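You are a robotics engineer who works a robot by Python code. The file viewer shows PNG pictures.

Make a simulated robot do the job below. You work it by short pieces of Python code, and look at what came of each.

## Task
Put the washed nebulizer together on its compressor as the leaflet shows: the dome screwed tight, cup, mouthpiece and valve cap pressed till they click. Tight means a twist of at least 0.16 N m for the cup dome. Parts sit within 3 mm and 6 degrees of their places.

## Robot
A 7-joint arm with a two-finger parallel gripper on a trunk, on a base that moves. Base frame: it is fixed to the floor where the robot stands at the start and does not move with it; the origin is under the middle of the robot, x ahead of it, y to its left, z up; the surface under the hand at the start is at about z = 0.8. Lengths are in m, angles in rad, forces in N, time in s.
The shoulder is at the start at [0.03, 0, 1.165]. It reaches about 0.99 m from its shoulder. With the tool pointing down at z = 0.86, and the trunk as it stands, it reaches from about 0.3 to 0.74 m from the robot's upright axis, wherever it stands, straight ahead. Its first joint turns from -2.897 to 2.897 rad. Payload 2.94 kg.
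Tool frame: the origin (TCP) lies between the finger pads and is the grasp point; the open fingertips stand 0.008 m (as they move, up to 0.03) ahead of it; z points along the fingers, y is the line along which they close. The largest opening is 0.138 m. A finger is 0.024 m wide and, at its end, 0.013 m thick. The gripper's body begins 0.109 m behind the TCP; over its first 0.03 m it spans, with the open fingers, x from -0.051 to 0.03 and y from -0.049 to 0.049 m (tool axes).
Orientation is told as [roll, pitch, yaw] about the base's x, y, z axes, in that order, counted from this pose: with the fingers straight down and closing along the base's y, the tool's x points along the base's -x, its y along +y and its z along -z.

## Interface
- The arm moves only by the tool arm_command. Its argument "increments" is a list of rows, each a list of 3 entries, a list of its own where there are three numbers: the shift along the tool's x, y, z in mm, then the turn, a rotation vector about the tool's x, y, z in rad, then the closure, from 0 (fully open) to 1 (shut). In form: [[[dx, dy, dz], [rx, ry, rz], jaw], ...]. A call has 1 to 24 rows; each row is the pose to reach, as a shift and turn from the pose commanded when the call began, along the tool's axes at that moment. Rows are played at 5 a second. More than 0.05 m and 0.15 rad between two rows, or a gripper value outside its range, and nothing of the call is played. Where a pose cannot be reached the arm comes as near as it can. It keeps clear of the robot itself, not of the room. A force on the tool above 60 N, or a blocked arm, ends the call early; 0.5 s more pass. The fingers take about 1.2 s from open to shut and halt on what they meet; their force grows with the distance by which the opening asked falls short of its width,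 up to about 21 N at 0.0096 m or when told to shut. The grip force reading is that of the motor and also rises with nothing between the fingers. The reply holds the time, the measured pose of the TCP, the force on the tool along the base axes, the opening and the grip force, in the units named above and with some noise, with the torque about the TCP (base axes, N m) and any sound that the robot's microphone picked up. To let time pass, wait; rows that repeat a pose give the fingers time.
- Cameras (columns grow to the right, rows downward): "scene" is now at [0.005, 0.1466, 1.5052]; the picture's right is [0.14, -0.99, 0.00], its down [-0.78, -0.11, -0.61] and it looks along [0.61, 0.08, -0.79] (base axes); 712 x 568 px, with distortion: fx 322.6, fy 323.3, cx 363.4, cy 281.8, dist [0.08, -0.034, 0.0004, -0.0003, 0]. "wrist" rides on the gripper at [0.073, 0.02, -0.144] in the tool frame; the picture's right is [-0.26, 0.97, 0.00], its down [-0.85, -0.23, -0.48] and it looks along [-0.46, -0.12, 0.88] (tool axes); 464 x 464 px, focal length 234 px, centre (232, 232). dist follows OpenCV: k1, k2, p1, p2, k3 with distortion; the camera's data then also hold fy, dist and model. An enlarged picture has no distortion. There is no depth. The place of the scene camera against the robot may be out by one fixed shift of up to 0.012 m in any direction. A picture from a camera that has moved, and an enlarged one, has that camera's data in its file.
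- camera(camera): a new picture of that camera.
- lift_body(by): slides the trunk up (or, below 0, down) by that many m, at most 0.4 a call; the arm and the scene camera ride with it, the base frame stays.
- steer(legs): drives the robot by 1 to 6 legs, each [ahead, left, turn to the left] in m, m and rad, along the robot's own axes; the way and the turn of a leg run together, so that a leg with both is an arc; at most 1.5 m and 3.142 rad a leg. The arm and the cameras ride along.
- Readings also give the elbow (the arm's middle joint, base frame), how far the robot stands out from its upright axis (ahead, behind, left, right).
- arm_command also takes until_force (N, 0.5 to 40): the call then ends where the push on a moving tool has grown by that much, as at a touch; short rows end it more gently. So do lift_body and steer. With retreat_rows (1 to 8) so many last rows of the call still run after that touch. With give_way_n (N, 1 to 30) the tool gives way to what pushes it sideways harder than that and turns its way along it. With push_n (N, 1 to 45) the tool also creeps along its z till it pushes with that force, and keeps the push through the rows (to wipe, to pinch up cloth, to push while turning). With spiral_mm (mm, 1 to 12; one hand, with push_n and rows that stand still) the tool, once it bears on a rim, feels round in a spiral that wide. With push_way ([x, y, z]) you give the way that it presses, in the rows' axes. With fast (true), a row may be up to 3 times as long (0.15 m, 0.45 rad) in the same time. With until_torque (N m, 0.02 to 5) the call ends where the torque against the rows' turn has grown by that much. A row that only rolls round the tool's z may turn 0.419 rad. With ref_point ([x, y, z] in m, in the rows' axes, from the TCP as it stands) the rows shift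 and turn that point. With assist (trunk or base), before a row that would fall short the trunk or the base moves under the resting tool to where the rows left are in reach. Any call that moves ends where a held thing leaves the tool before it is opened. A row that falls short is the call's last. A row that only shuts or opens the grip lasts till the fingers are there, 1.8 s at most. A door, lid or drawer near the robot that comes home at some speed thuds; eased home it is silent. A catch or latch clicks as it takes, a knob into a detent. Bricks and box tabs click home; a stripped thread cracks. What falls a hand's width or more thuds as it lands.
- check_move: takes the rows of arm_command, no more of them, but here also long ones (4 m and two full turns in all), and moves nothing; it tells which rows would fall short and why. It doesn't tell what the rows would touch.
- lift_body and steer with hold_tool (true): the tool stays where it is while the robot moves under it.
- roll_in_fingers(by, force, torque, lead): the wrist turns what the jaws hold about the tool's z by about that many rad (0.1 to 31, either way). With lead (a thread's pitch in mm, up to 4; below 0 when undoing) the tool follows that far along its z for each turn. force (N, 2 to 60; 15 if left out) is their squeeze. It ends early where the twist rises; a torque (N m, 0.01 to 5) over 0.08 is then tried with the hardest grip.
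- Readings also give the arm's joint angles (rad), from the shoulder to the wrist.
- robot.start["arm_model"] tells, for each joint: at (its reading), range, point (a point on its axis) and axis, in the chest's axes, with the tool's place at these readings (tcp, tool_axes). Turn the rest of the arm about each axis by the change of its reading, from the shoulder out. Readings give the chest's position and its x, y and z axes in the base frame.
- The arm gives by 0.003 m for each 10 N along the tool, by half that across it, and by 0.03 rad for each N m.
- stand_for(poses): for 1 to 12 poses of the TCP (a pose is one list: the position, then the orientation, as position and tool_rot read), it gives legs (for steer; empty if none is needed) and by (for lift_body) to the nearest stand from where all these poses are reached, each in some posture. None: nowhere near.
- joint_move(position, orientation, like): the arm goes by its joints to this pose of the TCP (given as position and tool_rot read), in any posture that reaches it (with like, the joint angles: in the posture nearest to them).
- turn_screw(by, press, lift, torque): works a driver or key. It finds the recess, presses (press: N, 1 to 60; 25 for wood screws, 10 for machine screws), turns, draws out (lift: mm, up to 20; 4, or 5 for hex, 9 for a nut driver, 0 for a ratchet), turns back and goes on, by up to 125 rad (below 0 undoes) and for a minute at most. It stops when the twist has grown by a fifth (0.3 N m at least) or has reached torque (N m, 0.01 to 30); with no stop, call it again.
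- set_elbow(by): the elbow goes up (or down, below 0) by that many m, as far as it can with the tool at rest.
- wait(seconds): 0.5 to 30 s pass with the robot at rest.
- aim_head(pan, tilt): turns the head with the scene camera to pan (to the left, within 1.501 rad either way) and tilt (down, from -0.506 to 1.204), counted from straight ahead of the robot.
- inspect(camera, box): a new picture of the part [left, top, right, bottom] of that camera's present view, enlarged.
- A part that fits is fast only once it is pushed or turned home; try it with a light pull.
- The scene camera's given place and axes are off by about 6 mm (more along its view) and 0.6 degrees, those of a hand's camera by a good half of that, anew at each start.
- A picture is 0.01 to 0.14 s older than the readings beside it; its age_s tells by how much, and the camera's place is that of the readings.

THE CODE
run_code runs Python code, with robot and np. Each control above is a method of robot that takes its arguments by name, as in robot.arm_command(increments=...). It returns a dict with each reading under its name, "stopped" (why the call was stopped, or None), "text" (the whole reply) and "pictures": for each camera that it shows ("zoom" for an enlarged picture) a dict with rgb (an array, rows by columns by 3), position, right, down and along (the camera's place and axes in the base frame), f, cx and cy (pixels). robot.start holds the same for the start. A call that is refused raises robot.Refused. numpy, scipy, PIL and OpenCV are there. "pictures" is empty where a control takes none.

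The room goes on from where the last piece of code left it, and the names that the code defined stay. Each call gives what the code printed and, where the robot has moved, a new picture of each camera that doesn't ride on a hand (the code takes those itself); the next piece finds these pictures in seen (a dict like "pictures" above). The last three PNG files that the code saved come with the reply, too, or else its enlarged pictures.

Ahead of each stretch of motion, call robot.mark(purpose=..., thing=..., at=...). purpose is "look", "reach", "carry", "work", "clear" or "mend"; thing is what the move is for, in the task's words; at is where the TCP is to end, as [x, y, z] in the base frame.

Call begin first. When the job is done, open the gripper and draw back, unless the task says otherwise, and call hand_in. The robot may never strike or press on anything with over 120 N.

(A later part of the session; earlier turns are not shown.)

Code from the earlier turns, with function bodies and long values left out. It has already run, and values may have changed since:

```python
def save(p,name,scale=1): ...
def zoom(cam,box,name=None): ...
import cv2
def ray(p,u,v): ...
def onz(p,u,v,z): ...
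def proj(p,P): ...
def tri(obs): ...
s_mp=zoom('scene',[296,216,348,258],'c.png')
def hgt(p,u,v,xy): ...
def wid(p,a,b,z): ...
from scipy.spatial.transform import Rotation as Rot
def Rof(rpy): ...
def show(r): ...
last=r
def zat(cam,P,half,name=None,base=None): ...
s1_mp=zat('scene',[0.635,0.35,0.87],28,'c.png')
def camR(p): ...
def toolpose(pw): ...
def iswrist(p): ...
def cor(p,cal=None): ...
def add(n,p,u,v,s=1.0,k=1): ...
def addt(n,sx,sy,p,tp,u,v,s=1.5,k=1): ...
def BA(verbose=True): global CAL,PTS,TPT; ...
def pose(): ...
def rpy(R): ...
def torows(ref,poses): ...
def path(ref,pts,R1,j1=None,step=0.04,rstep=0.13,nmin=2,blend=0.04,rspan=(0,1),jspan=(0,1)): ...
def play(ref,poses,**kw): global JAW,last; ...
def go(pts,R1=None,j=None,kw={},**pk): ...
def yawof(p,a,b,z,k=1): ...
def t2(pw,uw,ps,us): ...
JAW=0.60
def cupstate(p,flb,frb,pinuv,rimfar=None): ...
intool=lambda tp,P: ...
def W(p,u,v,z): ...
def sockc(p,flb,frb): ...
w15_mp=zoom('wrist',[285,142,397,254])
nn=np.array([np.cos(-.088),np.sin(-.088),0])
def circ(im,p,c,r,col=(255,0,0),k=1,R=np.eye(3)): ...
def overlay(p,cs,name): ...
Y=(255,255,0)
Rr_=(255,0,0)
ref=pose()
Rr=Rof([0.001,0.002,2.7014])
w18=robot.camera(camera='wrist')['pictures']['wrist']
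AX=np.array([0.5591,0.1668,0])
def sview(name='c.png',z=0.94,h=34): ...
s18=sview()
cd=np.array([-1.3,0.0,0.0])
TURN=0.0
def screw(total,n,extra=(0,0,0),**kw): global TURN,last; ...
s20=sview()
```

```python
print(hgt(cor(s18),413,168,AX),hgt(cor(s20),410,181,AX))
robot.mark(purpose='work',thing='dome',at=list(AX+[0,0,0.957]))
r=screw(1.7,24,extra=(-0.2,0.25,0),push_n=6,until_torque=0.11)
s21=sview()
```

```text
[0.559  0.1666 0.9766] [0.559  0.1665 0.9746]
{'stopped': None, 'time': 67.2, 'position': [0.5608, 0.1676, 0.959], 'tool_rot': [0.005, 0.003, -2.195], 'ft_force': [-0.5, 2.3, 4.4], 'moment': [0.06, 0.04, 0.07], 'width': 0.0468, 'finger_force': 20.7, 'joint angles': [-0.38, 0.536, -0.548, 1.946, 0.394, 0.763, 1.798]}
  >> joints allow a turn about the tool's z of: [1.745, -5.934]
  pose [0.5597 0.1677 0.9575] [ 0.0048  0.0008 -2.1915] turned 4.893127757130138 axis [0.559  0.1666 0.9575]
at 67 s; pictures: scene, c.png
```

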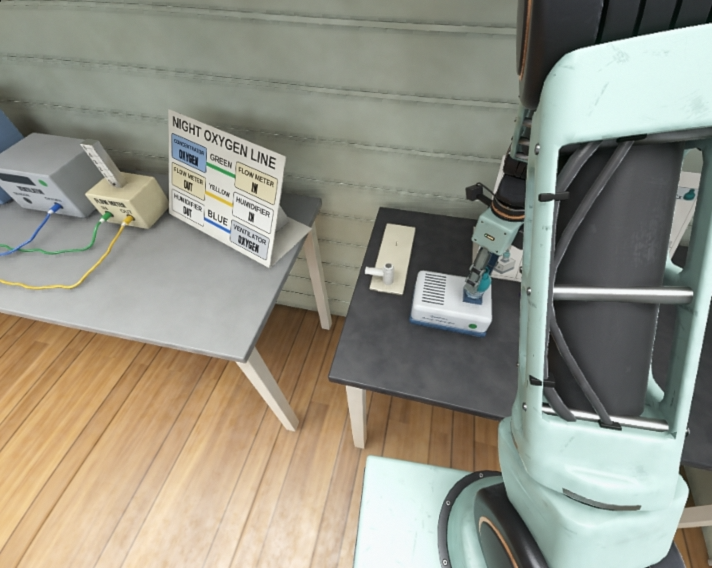

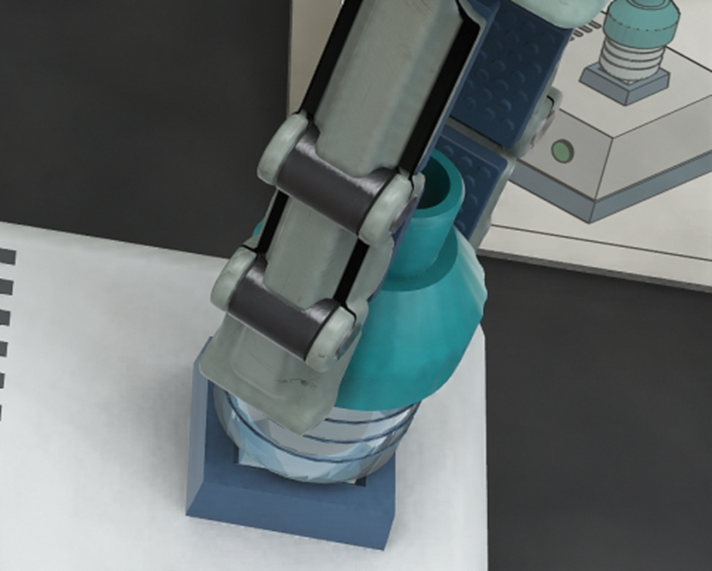

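```python
robot.mark(purpose='work',thing='dome',at=list(AX+[0,0,0.957]))
r=screw(0.72,24,extra=(0,0.25,0),push_n=7,until_torque=0.14)
s22=sview()
```

```text
{'stopped': None, 'time': 72.3, 'position': [0.562, 0.167, 0.9573], 'tool_rot': [0.007, 0.003, -2.917], 'ft_force': [-0.3, -0.4, 7.1], 'moment': [-0.03, 0.07, 0.0], 'width': 0.0468, 'finger_force': 21.0, 'joint angles': [-0.51, 0.59, -0.719, 1.943, 0.531, 0.801, 2.409]}
  >> joints allow a turn about the tool's z of: [1.047, -6.283]
  pose [0.5603 0.1671 0.9576] [ 0.0053  0.0025 -2.9154] turned 5.617052643204822 axis [0.5591 0.1669 0.9576]
at 72 s; pictures: scene, c.png
```

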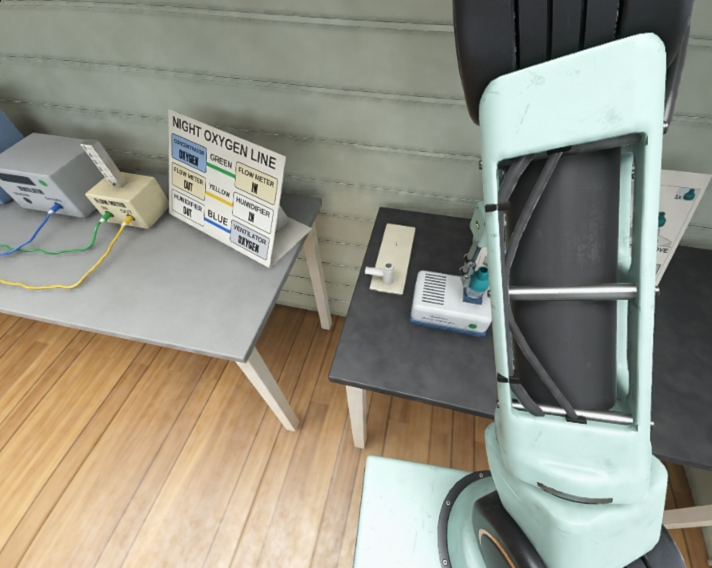

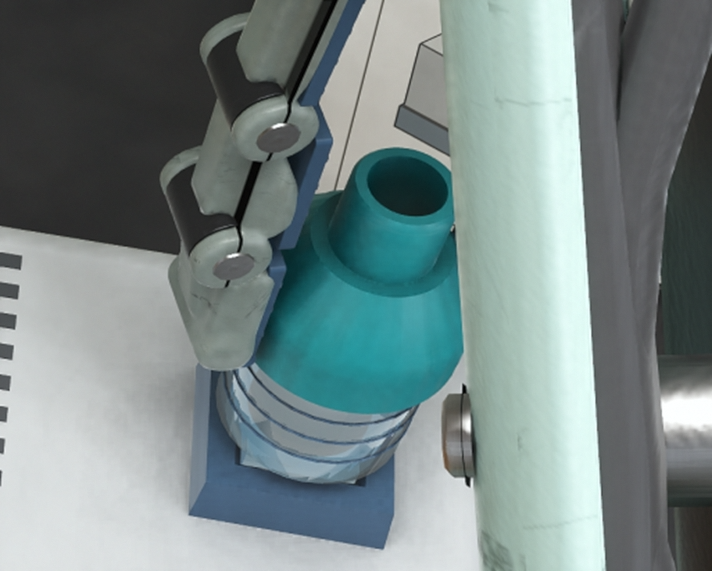

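```python
print(hgt(cor(s22),408,186,AX))
robot.mark(purpose='work',thing='dome',at=list(AX+[0,0,0.957]))
up=[0,0,-1.5]
rows=[[up,[0,0,0],JAW],[up,[0,0,0],0.56]]+[[up,[0,0,float(-np.pi*f)],0.56] for f in (0.06,0.18,0.31,0.44,0.57,0.70,0.83,0.96)]
rows+=[[[-1.3,0,-1.5],[0,0,-3.1415],0.60]]
r=robot.arm_command(increments=rows);JAW=0.60;show(r)
w23=robot.camera(camera='wrist')['pictures']['wrist'];tp23=toolpose(w23);print(tp23[0],rpy(tp23[1]))
w23_d=zat('wrist',AX+[0,0,0.935],70,'a.png',cor(w23));s23=sview()
```

```text
[0.5589 0.1664 0.9731]
{'stopped': None, 'time': 75.2, 'position': [0.5609, 0.1688, 0.9564], 'tool_rot': [-0.005, -0.008, 0.224], 'ft_force': [0.7, 0.2, -0.2], 'moment': [0.01, -0.02, -0.02], 'width': 0.0553, 'finger_force': 0.1, 'joint angles': [0.087, 0.473, 0.028, 1.955, -0.024, 0.707, -0.271]}
  >> joints allow a turn about the tool's z of: [4.189, -3.665]
[0.5595 0.1669 0.9562] [-0.0065 -0.0068  0.227 ]
at 75 s; pictures: scene, a.png, c.png
```

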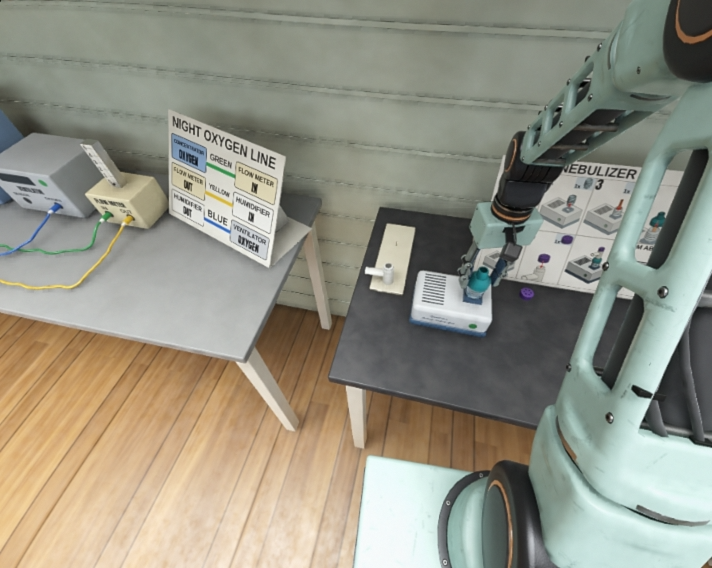

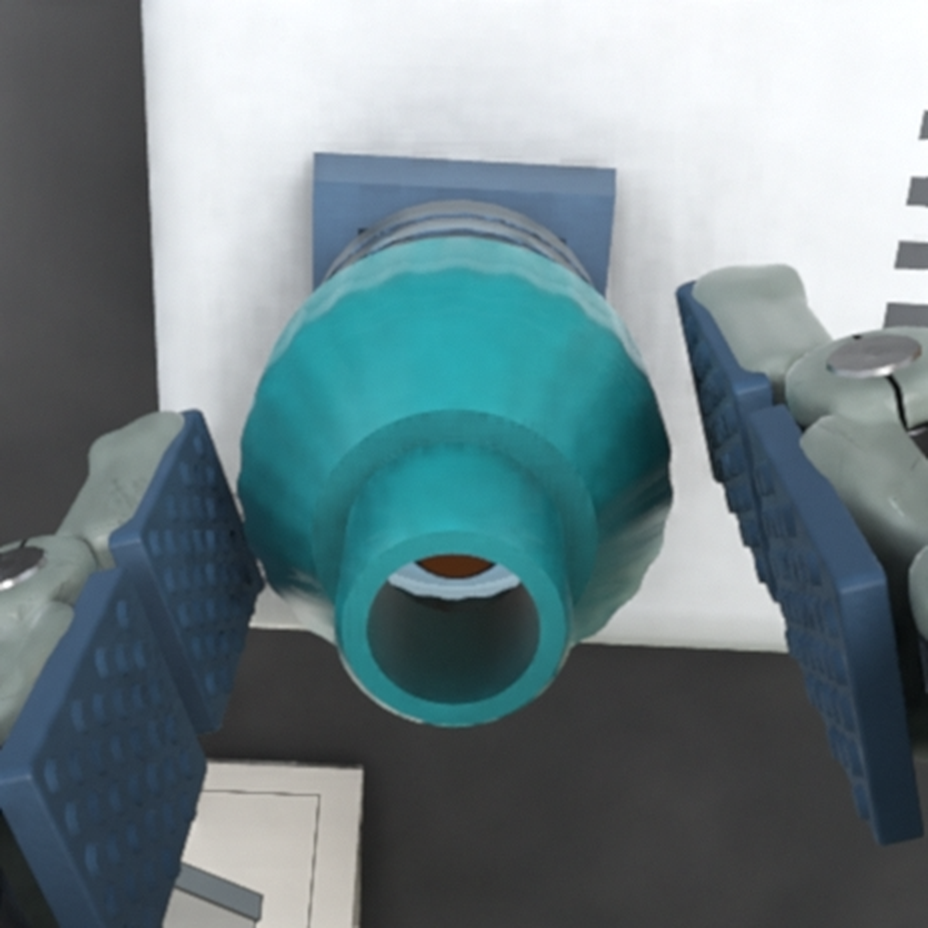

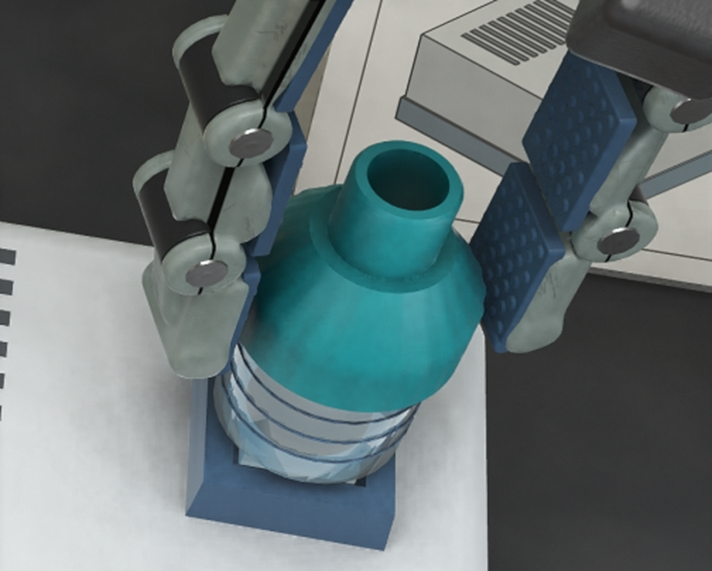

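```python
d23=W(w23_d,453.5,629,0.9731);print(d23,intool(tp23,d23))
ref=pose();G=np.array([d23[0],d23[1],0.957]);Rr=Rof([-0.001,-0.001,0.226])
robot.mark(purpose='work',thing='dome',at=list(G))
r=play(ref,[(G,Rr,0.63),(G,Rr,0.76)])
cd=np.zeros(3)
if np.linalg.norm(r['ft_force'][:2])<4:
    r=screw(1.2,24,push_n=6,until_torque=0.13)
s24=sview()
```

```text
[0.5588 0.1662 0.9731] [ 0.0007 -0.0007 -0.0169]
{'stopped': None, 'time': 75.9, 'position': [0.5601, 0.1667, 0.9575], 'tool_rot': [0.003, 0.002, 0.227], 'ft_force': [0.7, 0.2, 0.6], 'moment': [-0.01, -0.01, -0.01], 'width': 0.0466, 'finger_force': 21.0, 'joint angles': [0.096, 0.476, 0.031, 1.946, -0.017, 0.721, -0.283]}
  >> joints allow a turn about the tool's z of: [4.189, -3.665]
  pose [0.5593 0.1648 0.9579] [ 0.0015 -0.0007  0.2272]
{'stopped': None, 'time': 81.1, 'position': [0.559, 0.1666, 0.9562], 'tool_rot': [0.002, -0.003, -0.973], 'ft_force': [-2.0, -0.9, 6.9], 'moment': [0.04, 0.02, 0.05], 'width': 0.0466, 'finger_force': 20.9, 'joint angles': [-0.141, 0.489, -0.255, 1.951, 0.18, 0.719, 0.752]}
  >> joints allow a turn about the tool's z of: [2.967, -4.712]
  pose [0.5597 0.1661 0.9561] [ 0.0047 -0.0056 -0.9727] turned 6.8169539850145515 axis [0.5597 0.1661 0.9561]
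at 81 s; pictures: scene, c.png
```

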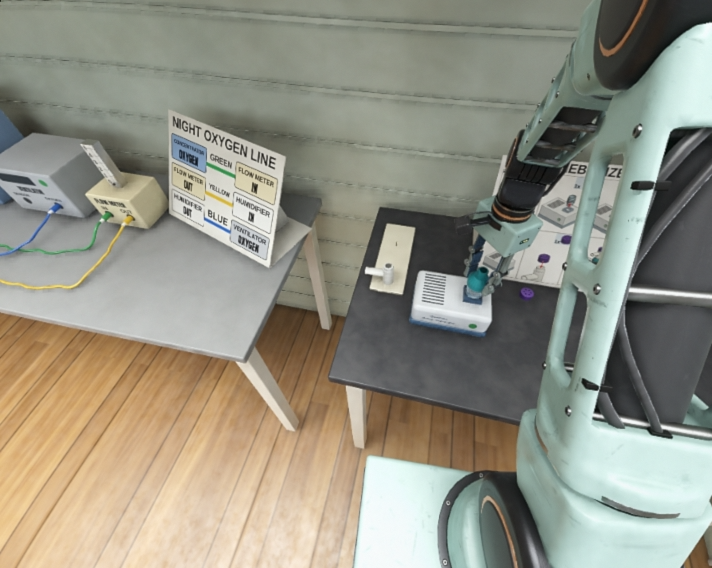

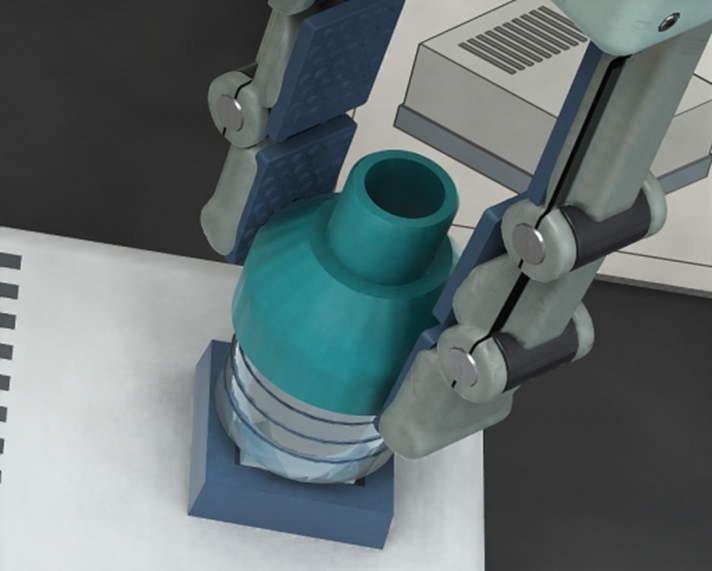

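```python
print(hgt(cor(s24),405,188,AX))
robot.mark(purpose='work',thing='dome',at=list(AX+[0,0,0.955]))
r=screw(1.2,24,extra=(-0.3,-0.1,0),push_n=6,until_torque=0.13)
s25=sview()
```

```text
[0.559  0.1666 0.9724]
{'stopped': None, 'time': 86.3, 'position': [0.559, 0.1667, 0.955], 'tool_rot': [0.003, 0.003, -2.175], 'ft_force': [1.3, 0.8, 4.8], 'moment': [-0.03, 0.05, 0.04], 'width': 0.0466, 'finger_force': 20.3, 'joint angles': [-0.37, 0.536, -0.539, 1.951, 0.393, 0.754, 1.775]}
  >> joints allow a turn about the tool's z of: [1.745, -5.934]
  pose [0.5589 0.1654 0.9553] [ 0.002   0.0022 -2.1739] turned 8.01809028928472 axis [0.5589 0.1654 0.9553]
at 86 s; pictures: scene, c.png
```

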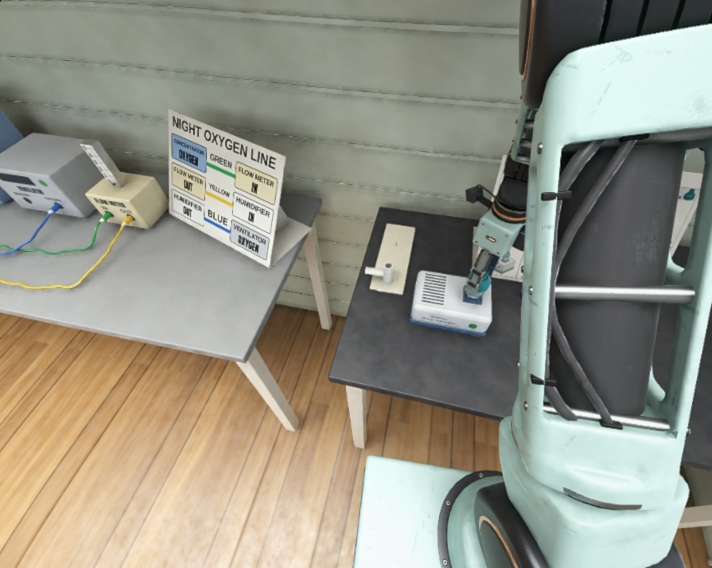

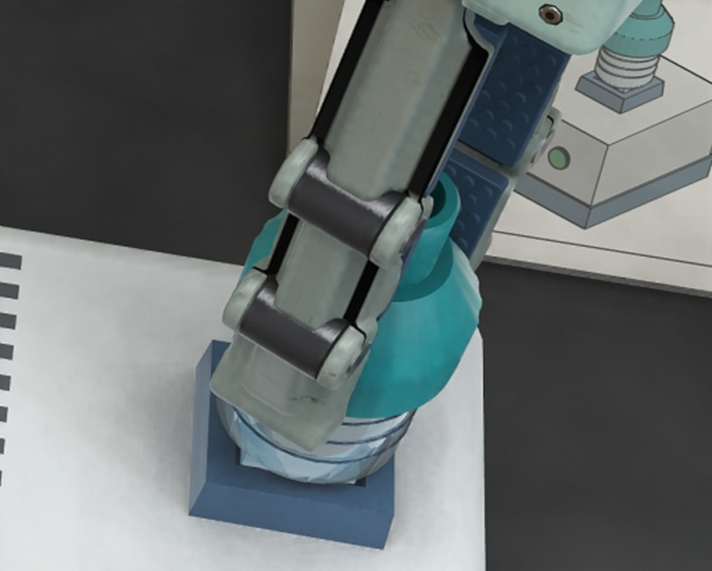

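```python
robot.mark(purpose='work',thing='dome',at=list(AX+[0,0,0.955]))
r=screw(1.15,24,extra=(0.15,0.1,0),push_n=6,until_torque=0.13)
s26=sview()
w26=robot.camera(camera='wrist')['pictures']['wrist'];tp26=toolpose(w26);w26_d=zat('wrist',AX+[0,0,0.935],70,'a.png',cor(w26))
```

```text
{'stopped': None, 'time': 91.8, 'position': [0.5598, 0.1677, 0.9559], 'tool_rot': [0.003, -0.002, 2.963], 'ft_force': [1.1, 0.4, 5.1], 'moment': [-0.09, 0.01, 0.15], 'width': 0.0466, 'finger_force': 21.1, 'joint angles': [-0.572, 0.628, -0.808, 1.948, 0.613, 0.827, 2.745]}
  >> joints allow a turn about the tool's z of: [0.698, -6.283]
  pose [0.5583 0.1679 0.9551] [0.0026 0.0006 2.9647] turned 9.162746426926336 axis [0.5583 0.1679 0.9551]
at 92 s; pictures: scene, c.png, a.png
```

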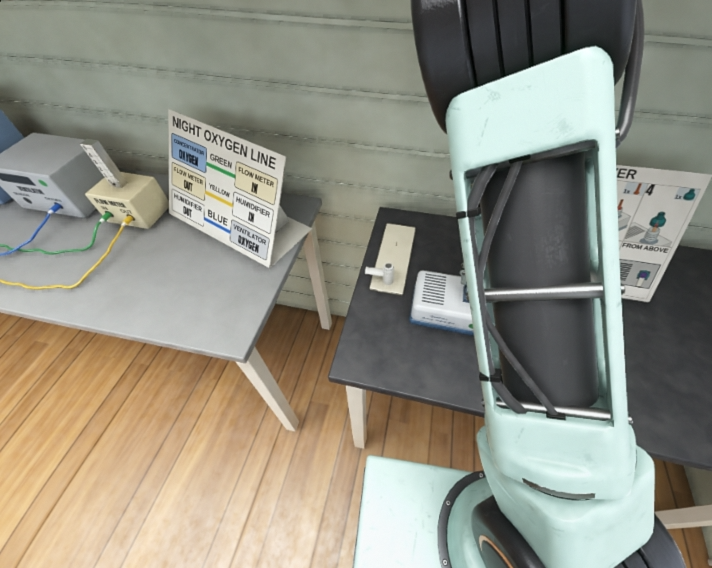

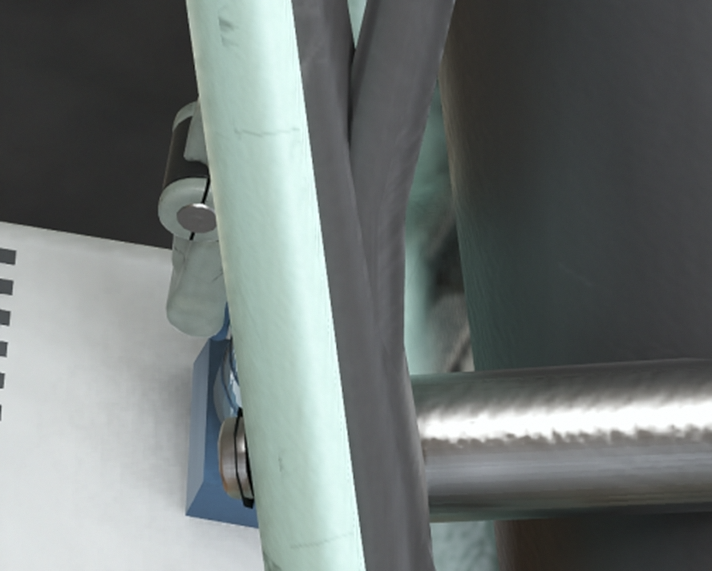

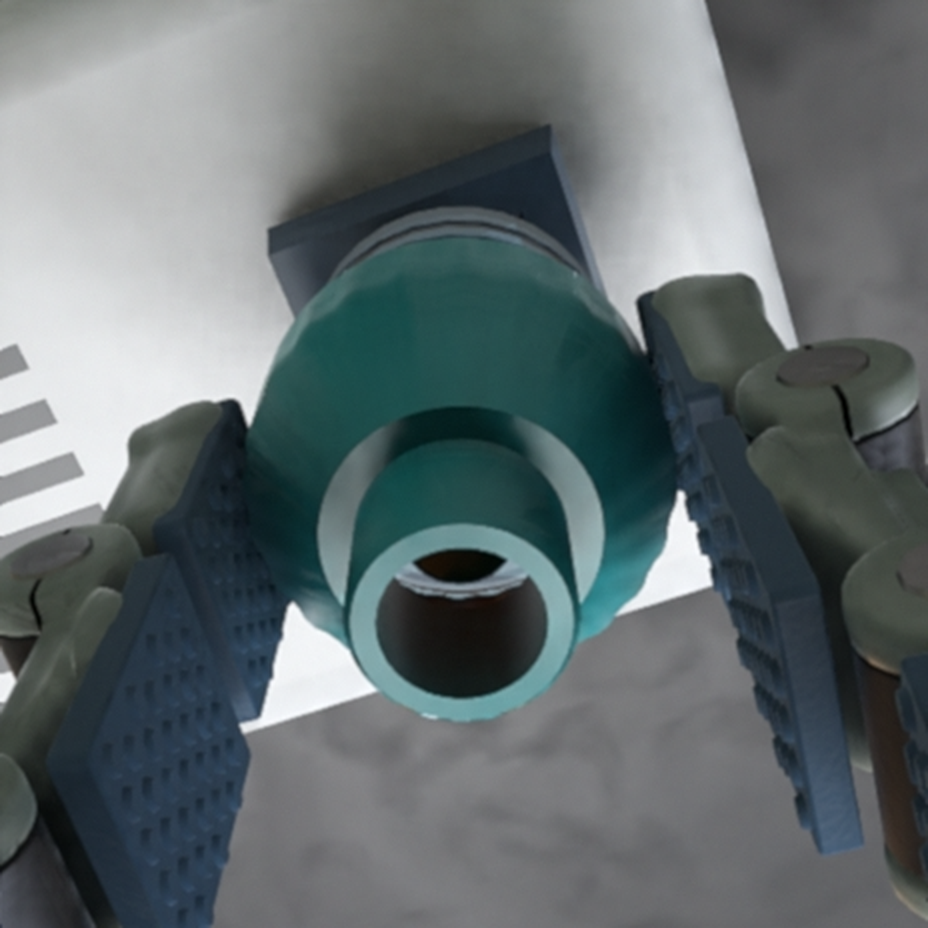

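```python
robot.mark(purpose='work',thing='dome',at=list(AX+[0,0,0.955]))
r=screw(0.12,5,push_n=8,until_torque=0.10)
print(r['text'])
s27=sview()
```

```text
{'stopped': None, 'time': 93.5, 'position': [0.5598, 0.1677, 0.9559], 'tool_rot': [0.003, 0.0, 2.846], 'ft_force': [-0.9, 0.8, 6.4], 'moment': [-0.02, 0.07, 0.27], 'width': 0.0466, 'finger_force': 21.0, 'joint angles': [-0.592, 0.642, -0.834, 1.946, 0.635, 0.838, 2.845]}
  >> joints allow a turn about the tool's z of: [0.524, -6.283]
  pose [0.5574 0.1682 0.9553] [0.0028 0.0003 2.8474] turned 9.280070660969965 axis [0.5574 0.1682 0.9553]
time: 93.5
position: [0.5598, 0.1677, 0.9559]
tool_rot: [0.003, 0.0, 2.846]
ft_force: [-0.9, 0.8, 6.4]
moment: [-0.02, 0.07, 0.27]
width: 0.0466
finger_force: 21.0
joint angles: [-0.592, 0.642, -0.834, 1.946, 0.635, 0.838, 2.845]
elbow: [0.316, 0.3078, 1.4396]
joints allow a turn about the tool's z of: [0.524, -6.283]
trunk travel left (down, up): [-0.385, 0.068]
robot x, y, heading: [0.08, 0.2011, 0.001]
stands out: [0.568, 0.283, 0.283, 0.283]
chest position: [0.0794, 0.1976, 1.164]
chest axes: [[1.0, -0.0015, 0.0006], [0.0015, 1.0, -0.0001], [-0.0006, 0.0001, 1.0]]
head pan, tilt: [0.136, 0.911]
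at 94 s; pictures: scene, c.png
```

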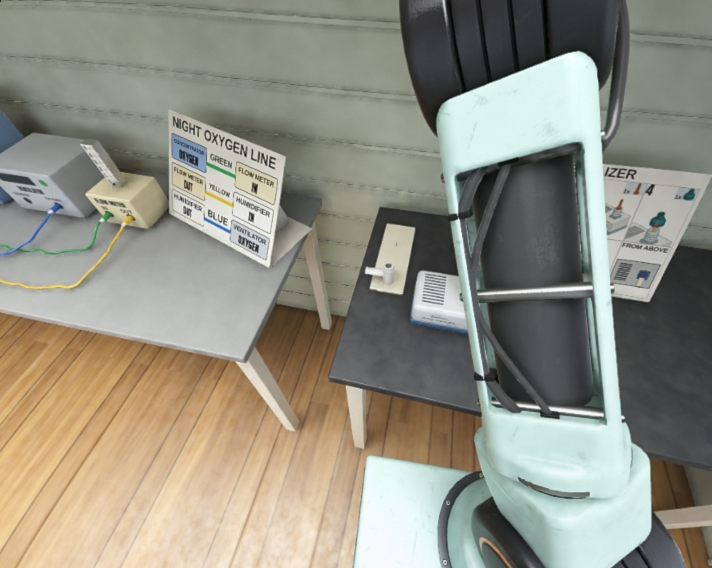

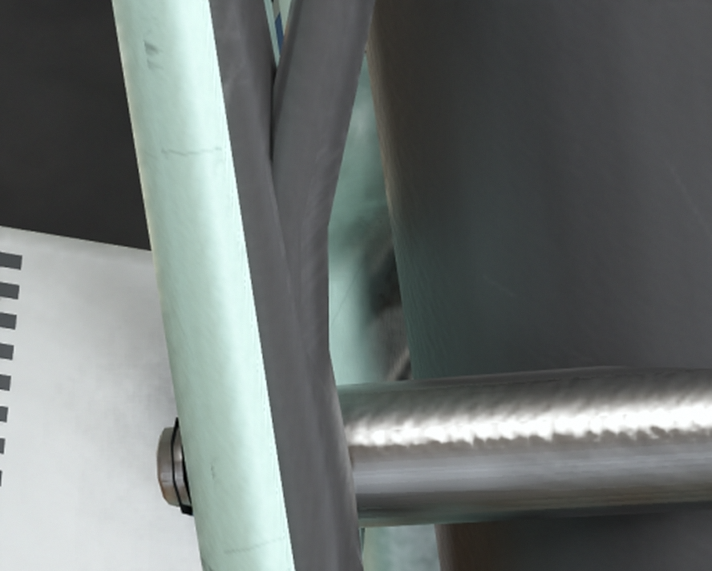

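```python
add('mptop',w15_mp,567,424,1.5,2);BA(False);print(PTS['mptop'],PTS['hole'],PTS['cap'])
mp=PTS['mptop'].copy()
print('spout tip',tri([(cor(s1_mp),57,345),(cor(s_mp),54,347)]))
ref=pose()
robot.mark(purpose='clear',thing='dome',at=list(ref[0]))
r=play(ref,[(ref[0],ref[1],0.55)])
if 'heard' not in r['text']:
    Rm=Rof([0,0,-1.60]);M1=np.array([mp[0],mp[1],0.905])
    robot.mark(purpose='reach',thing='mouthpiece',at=list(M1))
    ref=pose()
    r=go([ref[0]+[0,0,0.085],M1+[-0.002,-0.005,0.085],M1],Rm,0.62,step=0.04,rstep=0.145,blend=0.03,rspan=(0.02,0.95),jspan=(0.4,0.9))
    w28=robot.camera(camera='wrist')['pictures']['wrist'];tp28=toolpose(w28)
    w28_m=zat('wrist',mp+[0,0.022,-0.02],62,'a.png',cor(w28))
    s28=zat('scene',mp+[0,0.015,-0.005],32,'b.png',cor(robot.camera(camera='scene')['pictures']['scene']))
    s28d=sview()
```

```text
[0.6336 0.3668 0.8706] [0.5591 0.1668 0.8784] [0.6369 0.01   0.8157]
spout tip (array([0.6294, 0.4246, 0.8487]), [7.576186446927863e-05, 7.576186446942552e-05])
{'stopped': None, 'time': 94.7, 'position': [0.5598, 0.1677, 0.956], 'tool_rot': [0.003, 0.0, 2.848], 'ft_force': [0.2, 0.3, -0.8], 'moment': [-0.03, 0.01, 0.02], 'width': 0.0621, 'finger_force': 0.0, 'joint angles': [-0.592, 0.641, -0.834, 1.948, 0.634, 0.838, 2.845]}
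  >> mean force: [-0.02, 0.13, 0.06]
  >> joints allow a turn about the tool's z of: [0.524, -6.283]
  pose [0.5575 0.1681 0.9555] [0.0029 0.0003 2.8493]
{'stopped': None, 'time': 98.4, 'position': [0.6388, 0.364, 0.9013], 'tool_rot': [-0.002, 0.0, -1.615], 'ft_force': [0.9, 0.1, 0.3], 'moment': [0.0, 0.0, 0.0], 'width': 0.0535, 'finger_force': 0.0, 'joint angles': [-0.55, 0.827, -0.356, 1.546, 0.354, 0.834, 1.672]}
  >> joints allow a turn about the tool's z of: [1.745, -5.585]
  pose [0.6378 0.3638 0.9005] [-0.0011 -0.0005 -1.6131]
at 98 s; pictures: scene, a.png, b.png, c.png
```

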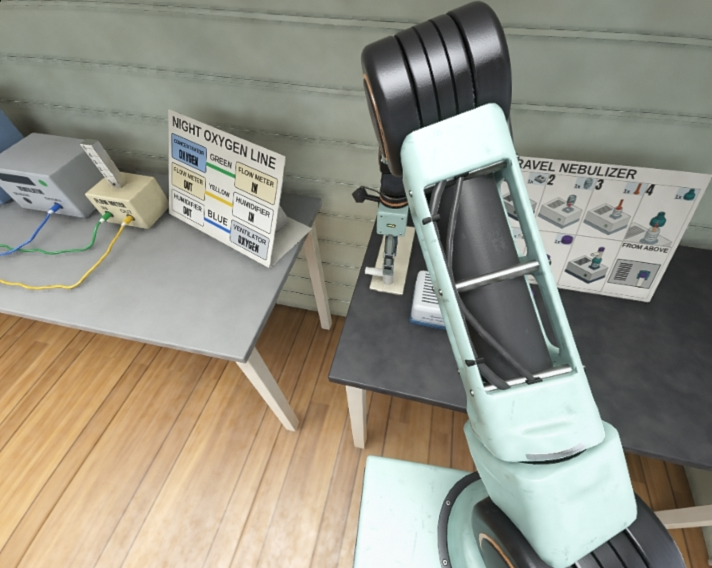

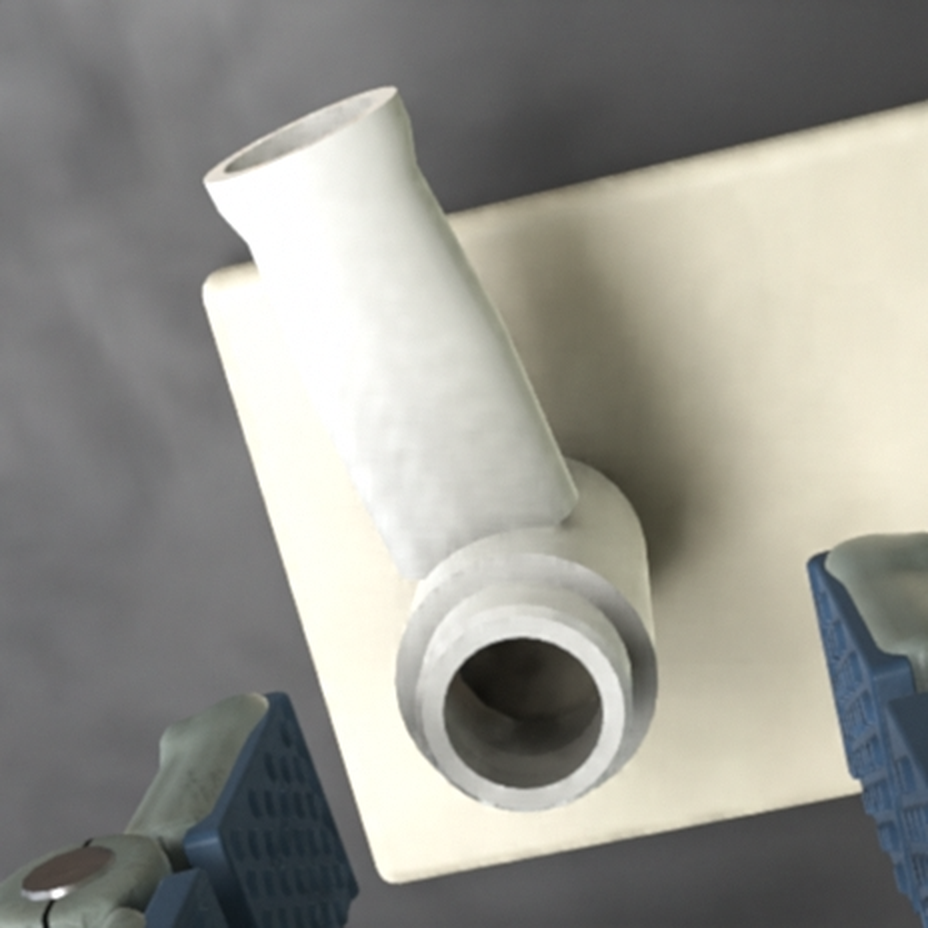

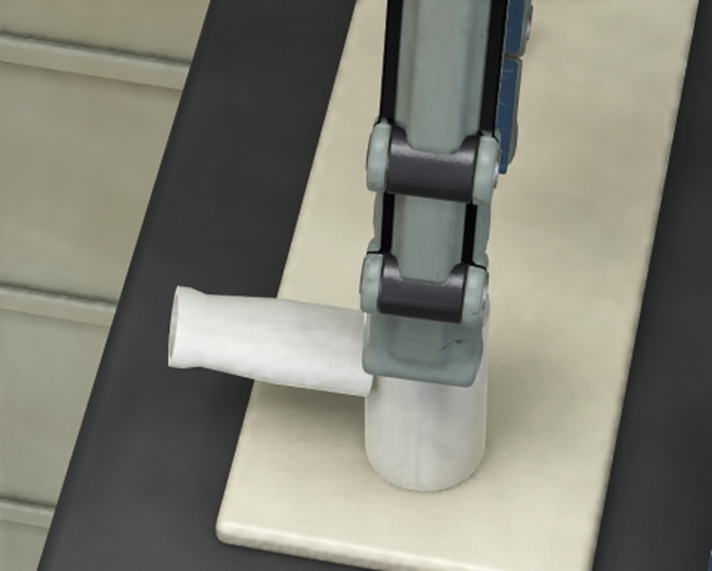

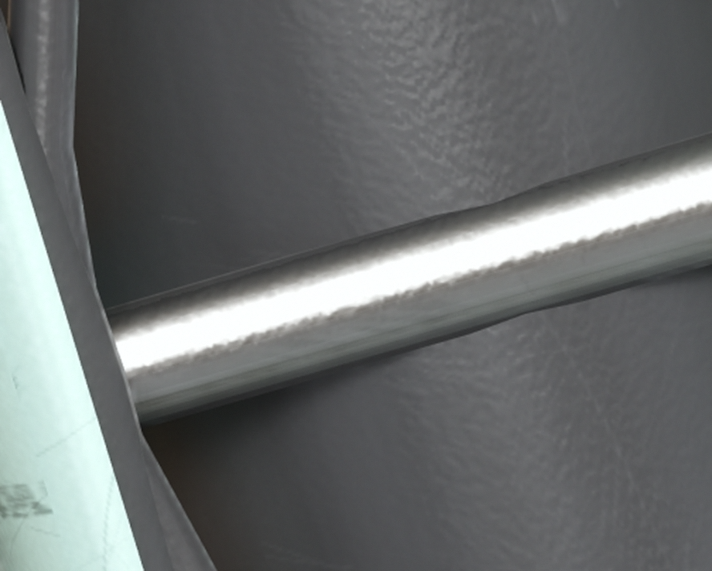

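```python
m28=W(w28_m,523,713,mp[2]);st=t2(w28_m,(302,135),s28,(173,327));print(m28,st)
sp=W(w28_m,302,135,st[0][2]);d=sp-m28;az=np.arctan2(d[1],d[0]);print(sp,az,np.linalg.norm(d[:2]))
e=W(w28_m,398,90,st[0][2])-W(w28_m,204,181,st[0][2]);print('lip',np.arctan2(e[1],e[0])+np.pi/2)
Rm=Rof([0,0,az-np.pi]);G=np.array([m28[0],m28[1],0.857])
robot.mark(purpose='reach',thing='mouthpiece',at=list(G))
ref=pose();ps=path(ref,[G+[0,0,0.03],G],Rm,0.70,step=0.015,blend=0.005)
ps+=[(G,Rm,0.76),(G,Rm,0.89)]
r=play(ref,ps)
w29=robot.camera(camera='wrist')['pictures']['wrist'];tp29=toolpose(w29)
w29_m=zoom('wrist',[140,100,300,260]);save(w29_m,'a.png',2)
s29=zat('scene',mp+[0,0.015,-0.015],32,'b.png',cor(robot.camera(camera='scene')['pictures']['scene']))
```

```text
[0.6333 0.3671 0.8706] (array([0.6283, 0.4246, 0.8499]), [8.256530624054453e-05, 8.256530624054026e-05])
[0.6283 0.4245 0.8499] 1.6567059703826572 0.05770562035469414
lip 1.6619130345107762
{'stopped': None, 'time': 100.5, 'position': [0.6345, 0.367, 0.8587], 'tool_rot': [0.0, 0.006, -1.485], 'ft_force': [1.2, 0.2, -0.7], 'moment': [0.0, -0.01, -0.01], 'width': 0.0289, 'finger_force': 20.6, 'joint angles': [-0.517, 0.888, -0.297, 1.564, 0.351, 0.742, 1.546]}
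  >> mean force: [0.19, -0.03, 0.14]
  >> joints allow a turn about the tool's z of: [1.92, -5.411]
  pose [0.6329 0.3681 0.8582] [-0.0003  0.0056 -1.4839]
at 101 s; pictures: scene, a.png, b.png
```

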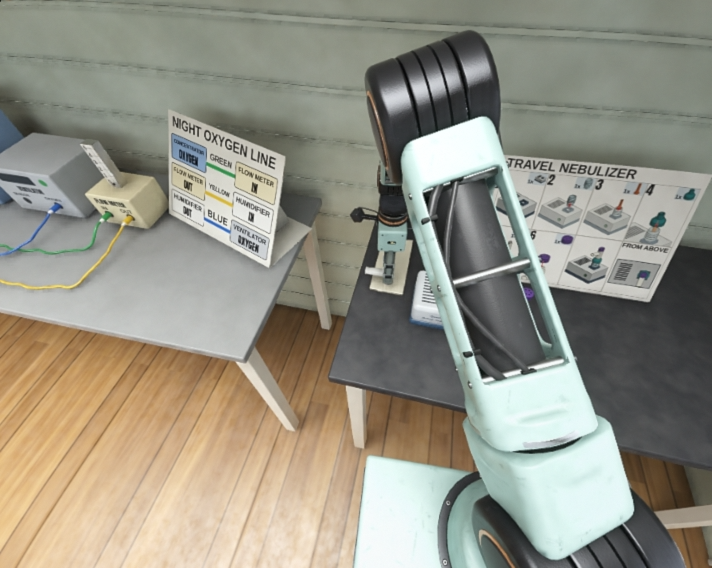

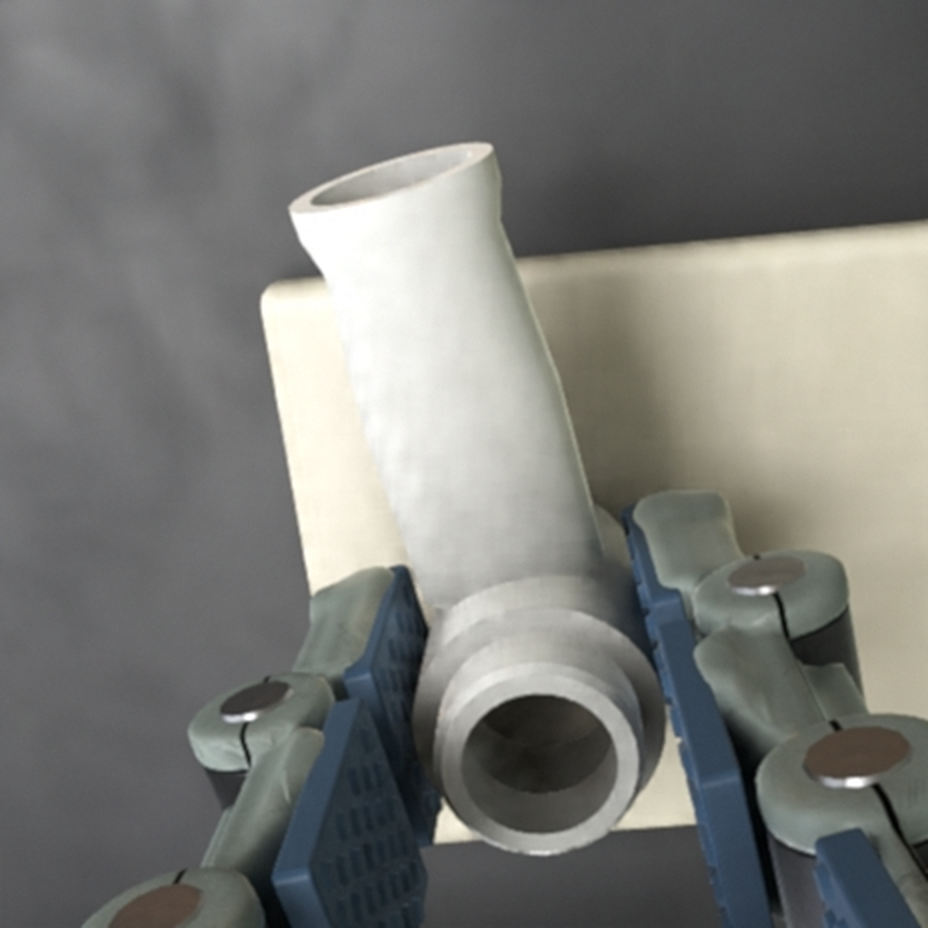

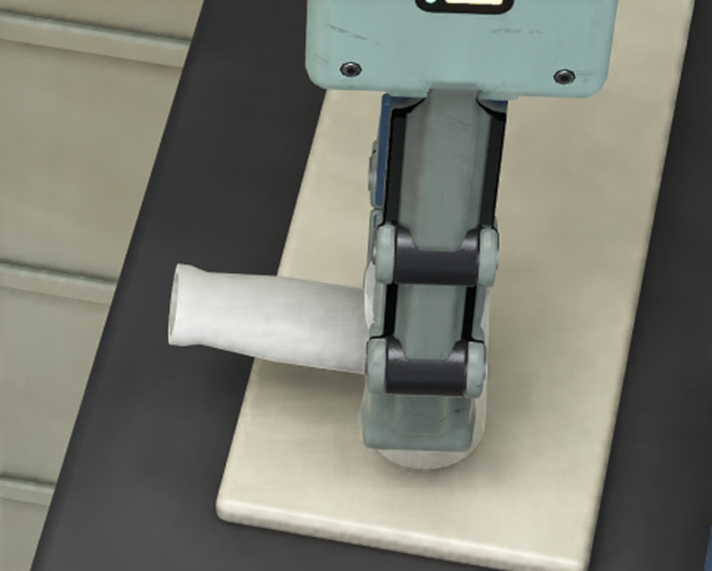

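```python
H=cv2.getPerspectiveTransform(np.float32([(225,211),(551,258),(462,446),(147,397)]),np.float32([(0,0),(170,0),(170,125),(0,125)]))
print(cv2.perspectiveTransform(np.float32([[(419,341),(378,431)]]),H))
m29=W(w29_m,539,764,mp[2]);mp_t=intool(tp29,m29);sp_t=intool(tp29,W(w29_m,391,178,0.8499));print(mp_t,sp_t,np.arctan2(*(sp_t-mp_t)[[1,0]]))
mb_t=intool(tp29,m29-[0,0,0.062]);print(mb_t)
Rm2=Rot.from_euler('z',-0.087-rpy(tp29[1])[2]).as_matrix()@tp29[1]
T=AX+[0,0,0.980]-Rm2@mb_t
robot.mark(purpose='carry',thing='mouthpiece',at=list(T-[0,0,.025]))
ref=pose()
r=go([ref[0]+[0,0,0.13],T+[0.003,0.008,0.035],T],Rm2,step=0.035,rstep=0.145,blend=0.035,rspan=(0.08,0.92))
w30=robot.camera(camera='wrist')['pictures']['wrist'];tp30=toolpose(w30)
w30_m=zoom('wrist',[140,100,300,260]);save(w30_m,'a.png',2)
s30=sview(z=0.96,h=44)
```

```text
[[[124.6778  62.8855]
  [124.8201 123.7608]]]
[ 0.0003  0.0002 -0.0124] [0.0582 0.0001 0.0086] -0.0009190141464791379
[-0.0001  0.0002  0.0496]
{'stopped': None, 'time': 103.8, 'position': [0.5599, 0.1677, 1.0285], 'tool_rot': [-0.006, 0.002, -0.084], 'ft_force': [0.6, -0.7, 0.4], 'moment': [-0.02, -0.03, 0.0], 'width': 0.0289, 'finger_force': 20.6, 'joint angles': [-0.052, 0.354, -0.141, 1.887, 0.058, 0.904, -0.033]}
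  >> joints allow a turn about the tool's z of: [3.84, -3.84]
  pose [0.5594 0.1669 1.0285] [-0.0032  0.0015 -0.0843]
at 104 s; pictures: scene, a.png, c.png
```

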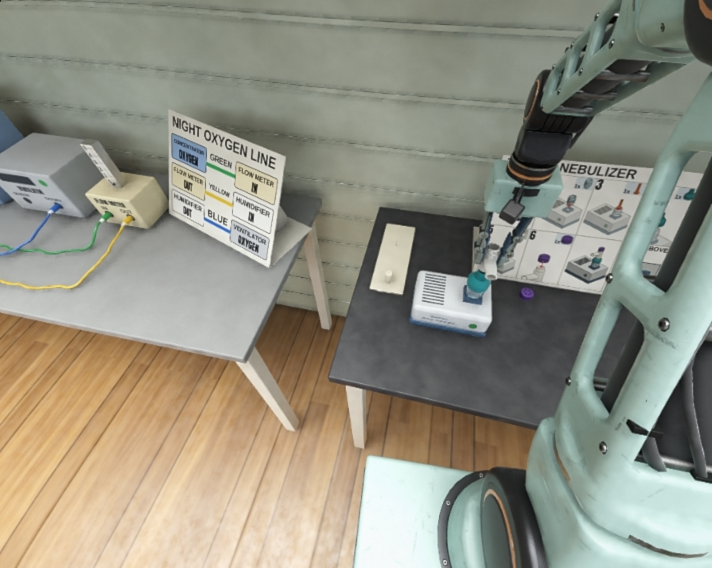

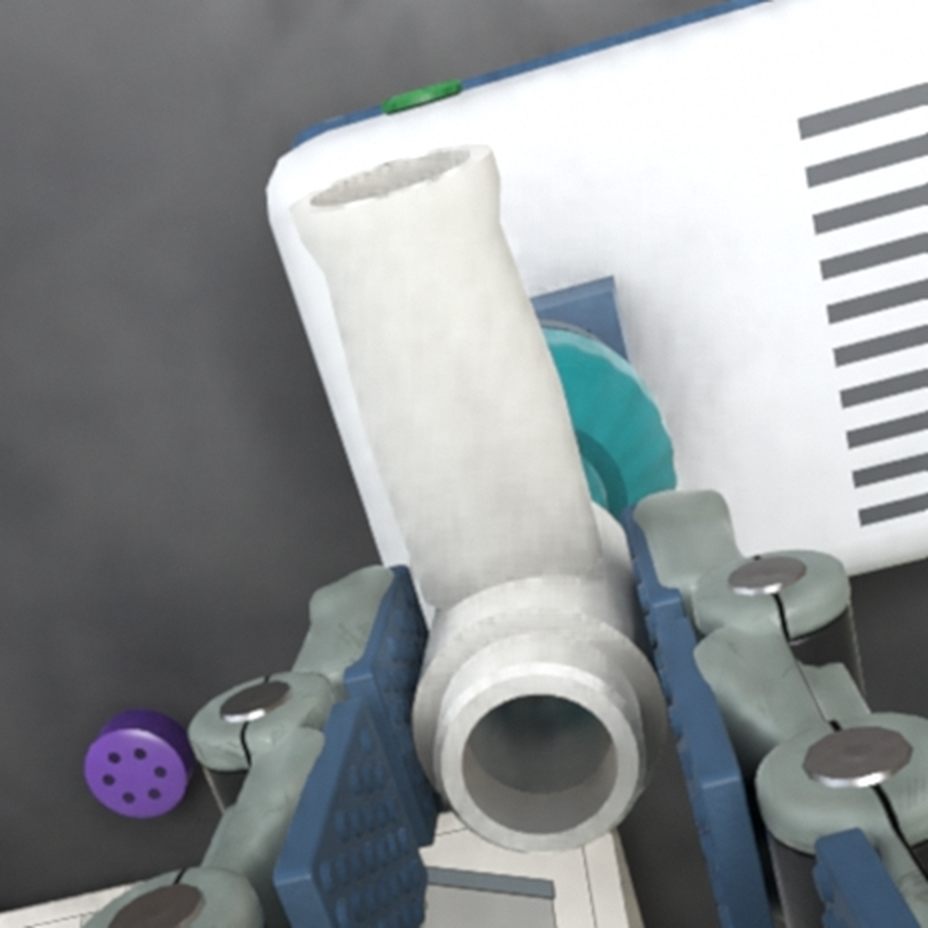

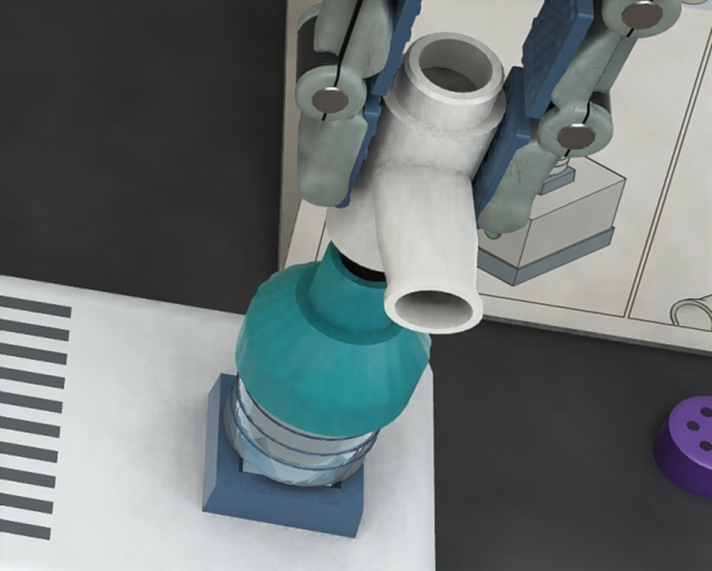

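```python
ZF=PTS['hole'][2];tt=np.array([-nn[1],nn[0],0])
A=onz(cor(s30),202,510,ZF);B=onz(cor(s30),356,537,ZF);ks_=(A+B)/2+0.021*nn;print('scene sock',ks_,np.linalg.norm(A-B),np.arctan2(-(A-B)[0],(A-B)[1]))
kw_=W(w30_m,612,276,ZF)+0.021*nn-0.021*tt;print('wrist sock',kw_)
g=W(w30_m,862,526,ZF)-W(w30_m,797,119,ZF);print('grille yaw',np.arctan2(g[1],g[0]))
for z in (1.039,1.040,1.041,1.042): print(z,W(w30_m,539,764,z)-kw_,onz(cor(s30),455,66,z)-ks_)
print('bottom by pose',tp30[0]+tp30[1]@mb_t-kw_,'top',tp30[0]+tp30[1]@mp_t)
top=onz(cor(s30),455,66,1.0405)
overlay(s30,[(top,.008,Rr_),(top-[0,0,.062],.0145,Rr_),([ks_[0],ks_[1],0.9708],.008,Y),([ks_[0],ks_[1],0.9708-.017],.0145,Y),([ks_[0],ks_[1],0.9708-.046],.023,Y)],'a.png')
a=zoom('scene',[360,222,430,298],'b.png')
print('cap',W(w30_m,134.5,775.5,0.8157))
```

```text
scene sock [0.5595 0.1663 0.8784] 0.042169361390305436 -0.08800170899486989
wrist sock [0.5593 0.1668 0.8784]
grille yaw -0.08232576067623829
1.039 [ 0.0008 -0.      0.1606] [ 0.0021 -0.0005  0.1606]
1.04 [0.0003 0.0001 0.1616] [ 0.001  -0.0001  0.1616]
1.041 [-0.0002  0.0003  0.1626] [0.     0.0003 0.1626]
1.042 [-0.0007  0.0005  0.1636] [-0.001   0.0007  0.1636]
bottom by pose [0.0001 0.0001 0.1005] top [0.5592 0.1671 1.0408]
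cap [0.6365 0.0115 0.8157]
at 104 s; pictures: a.png, b.png
```

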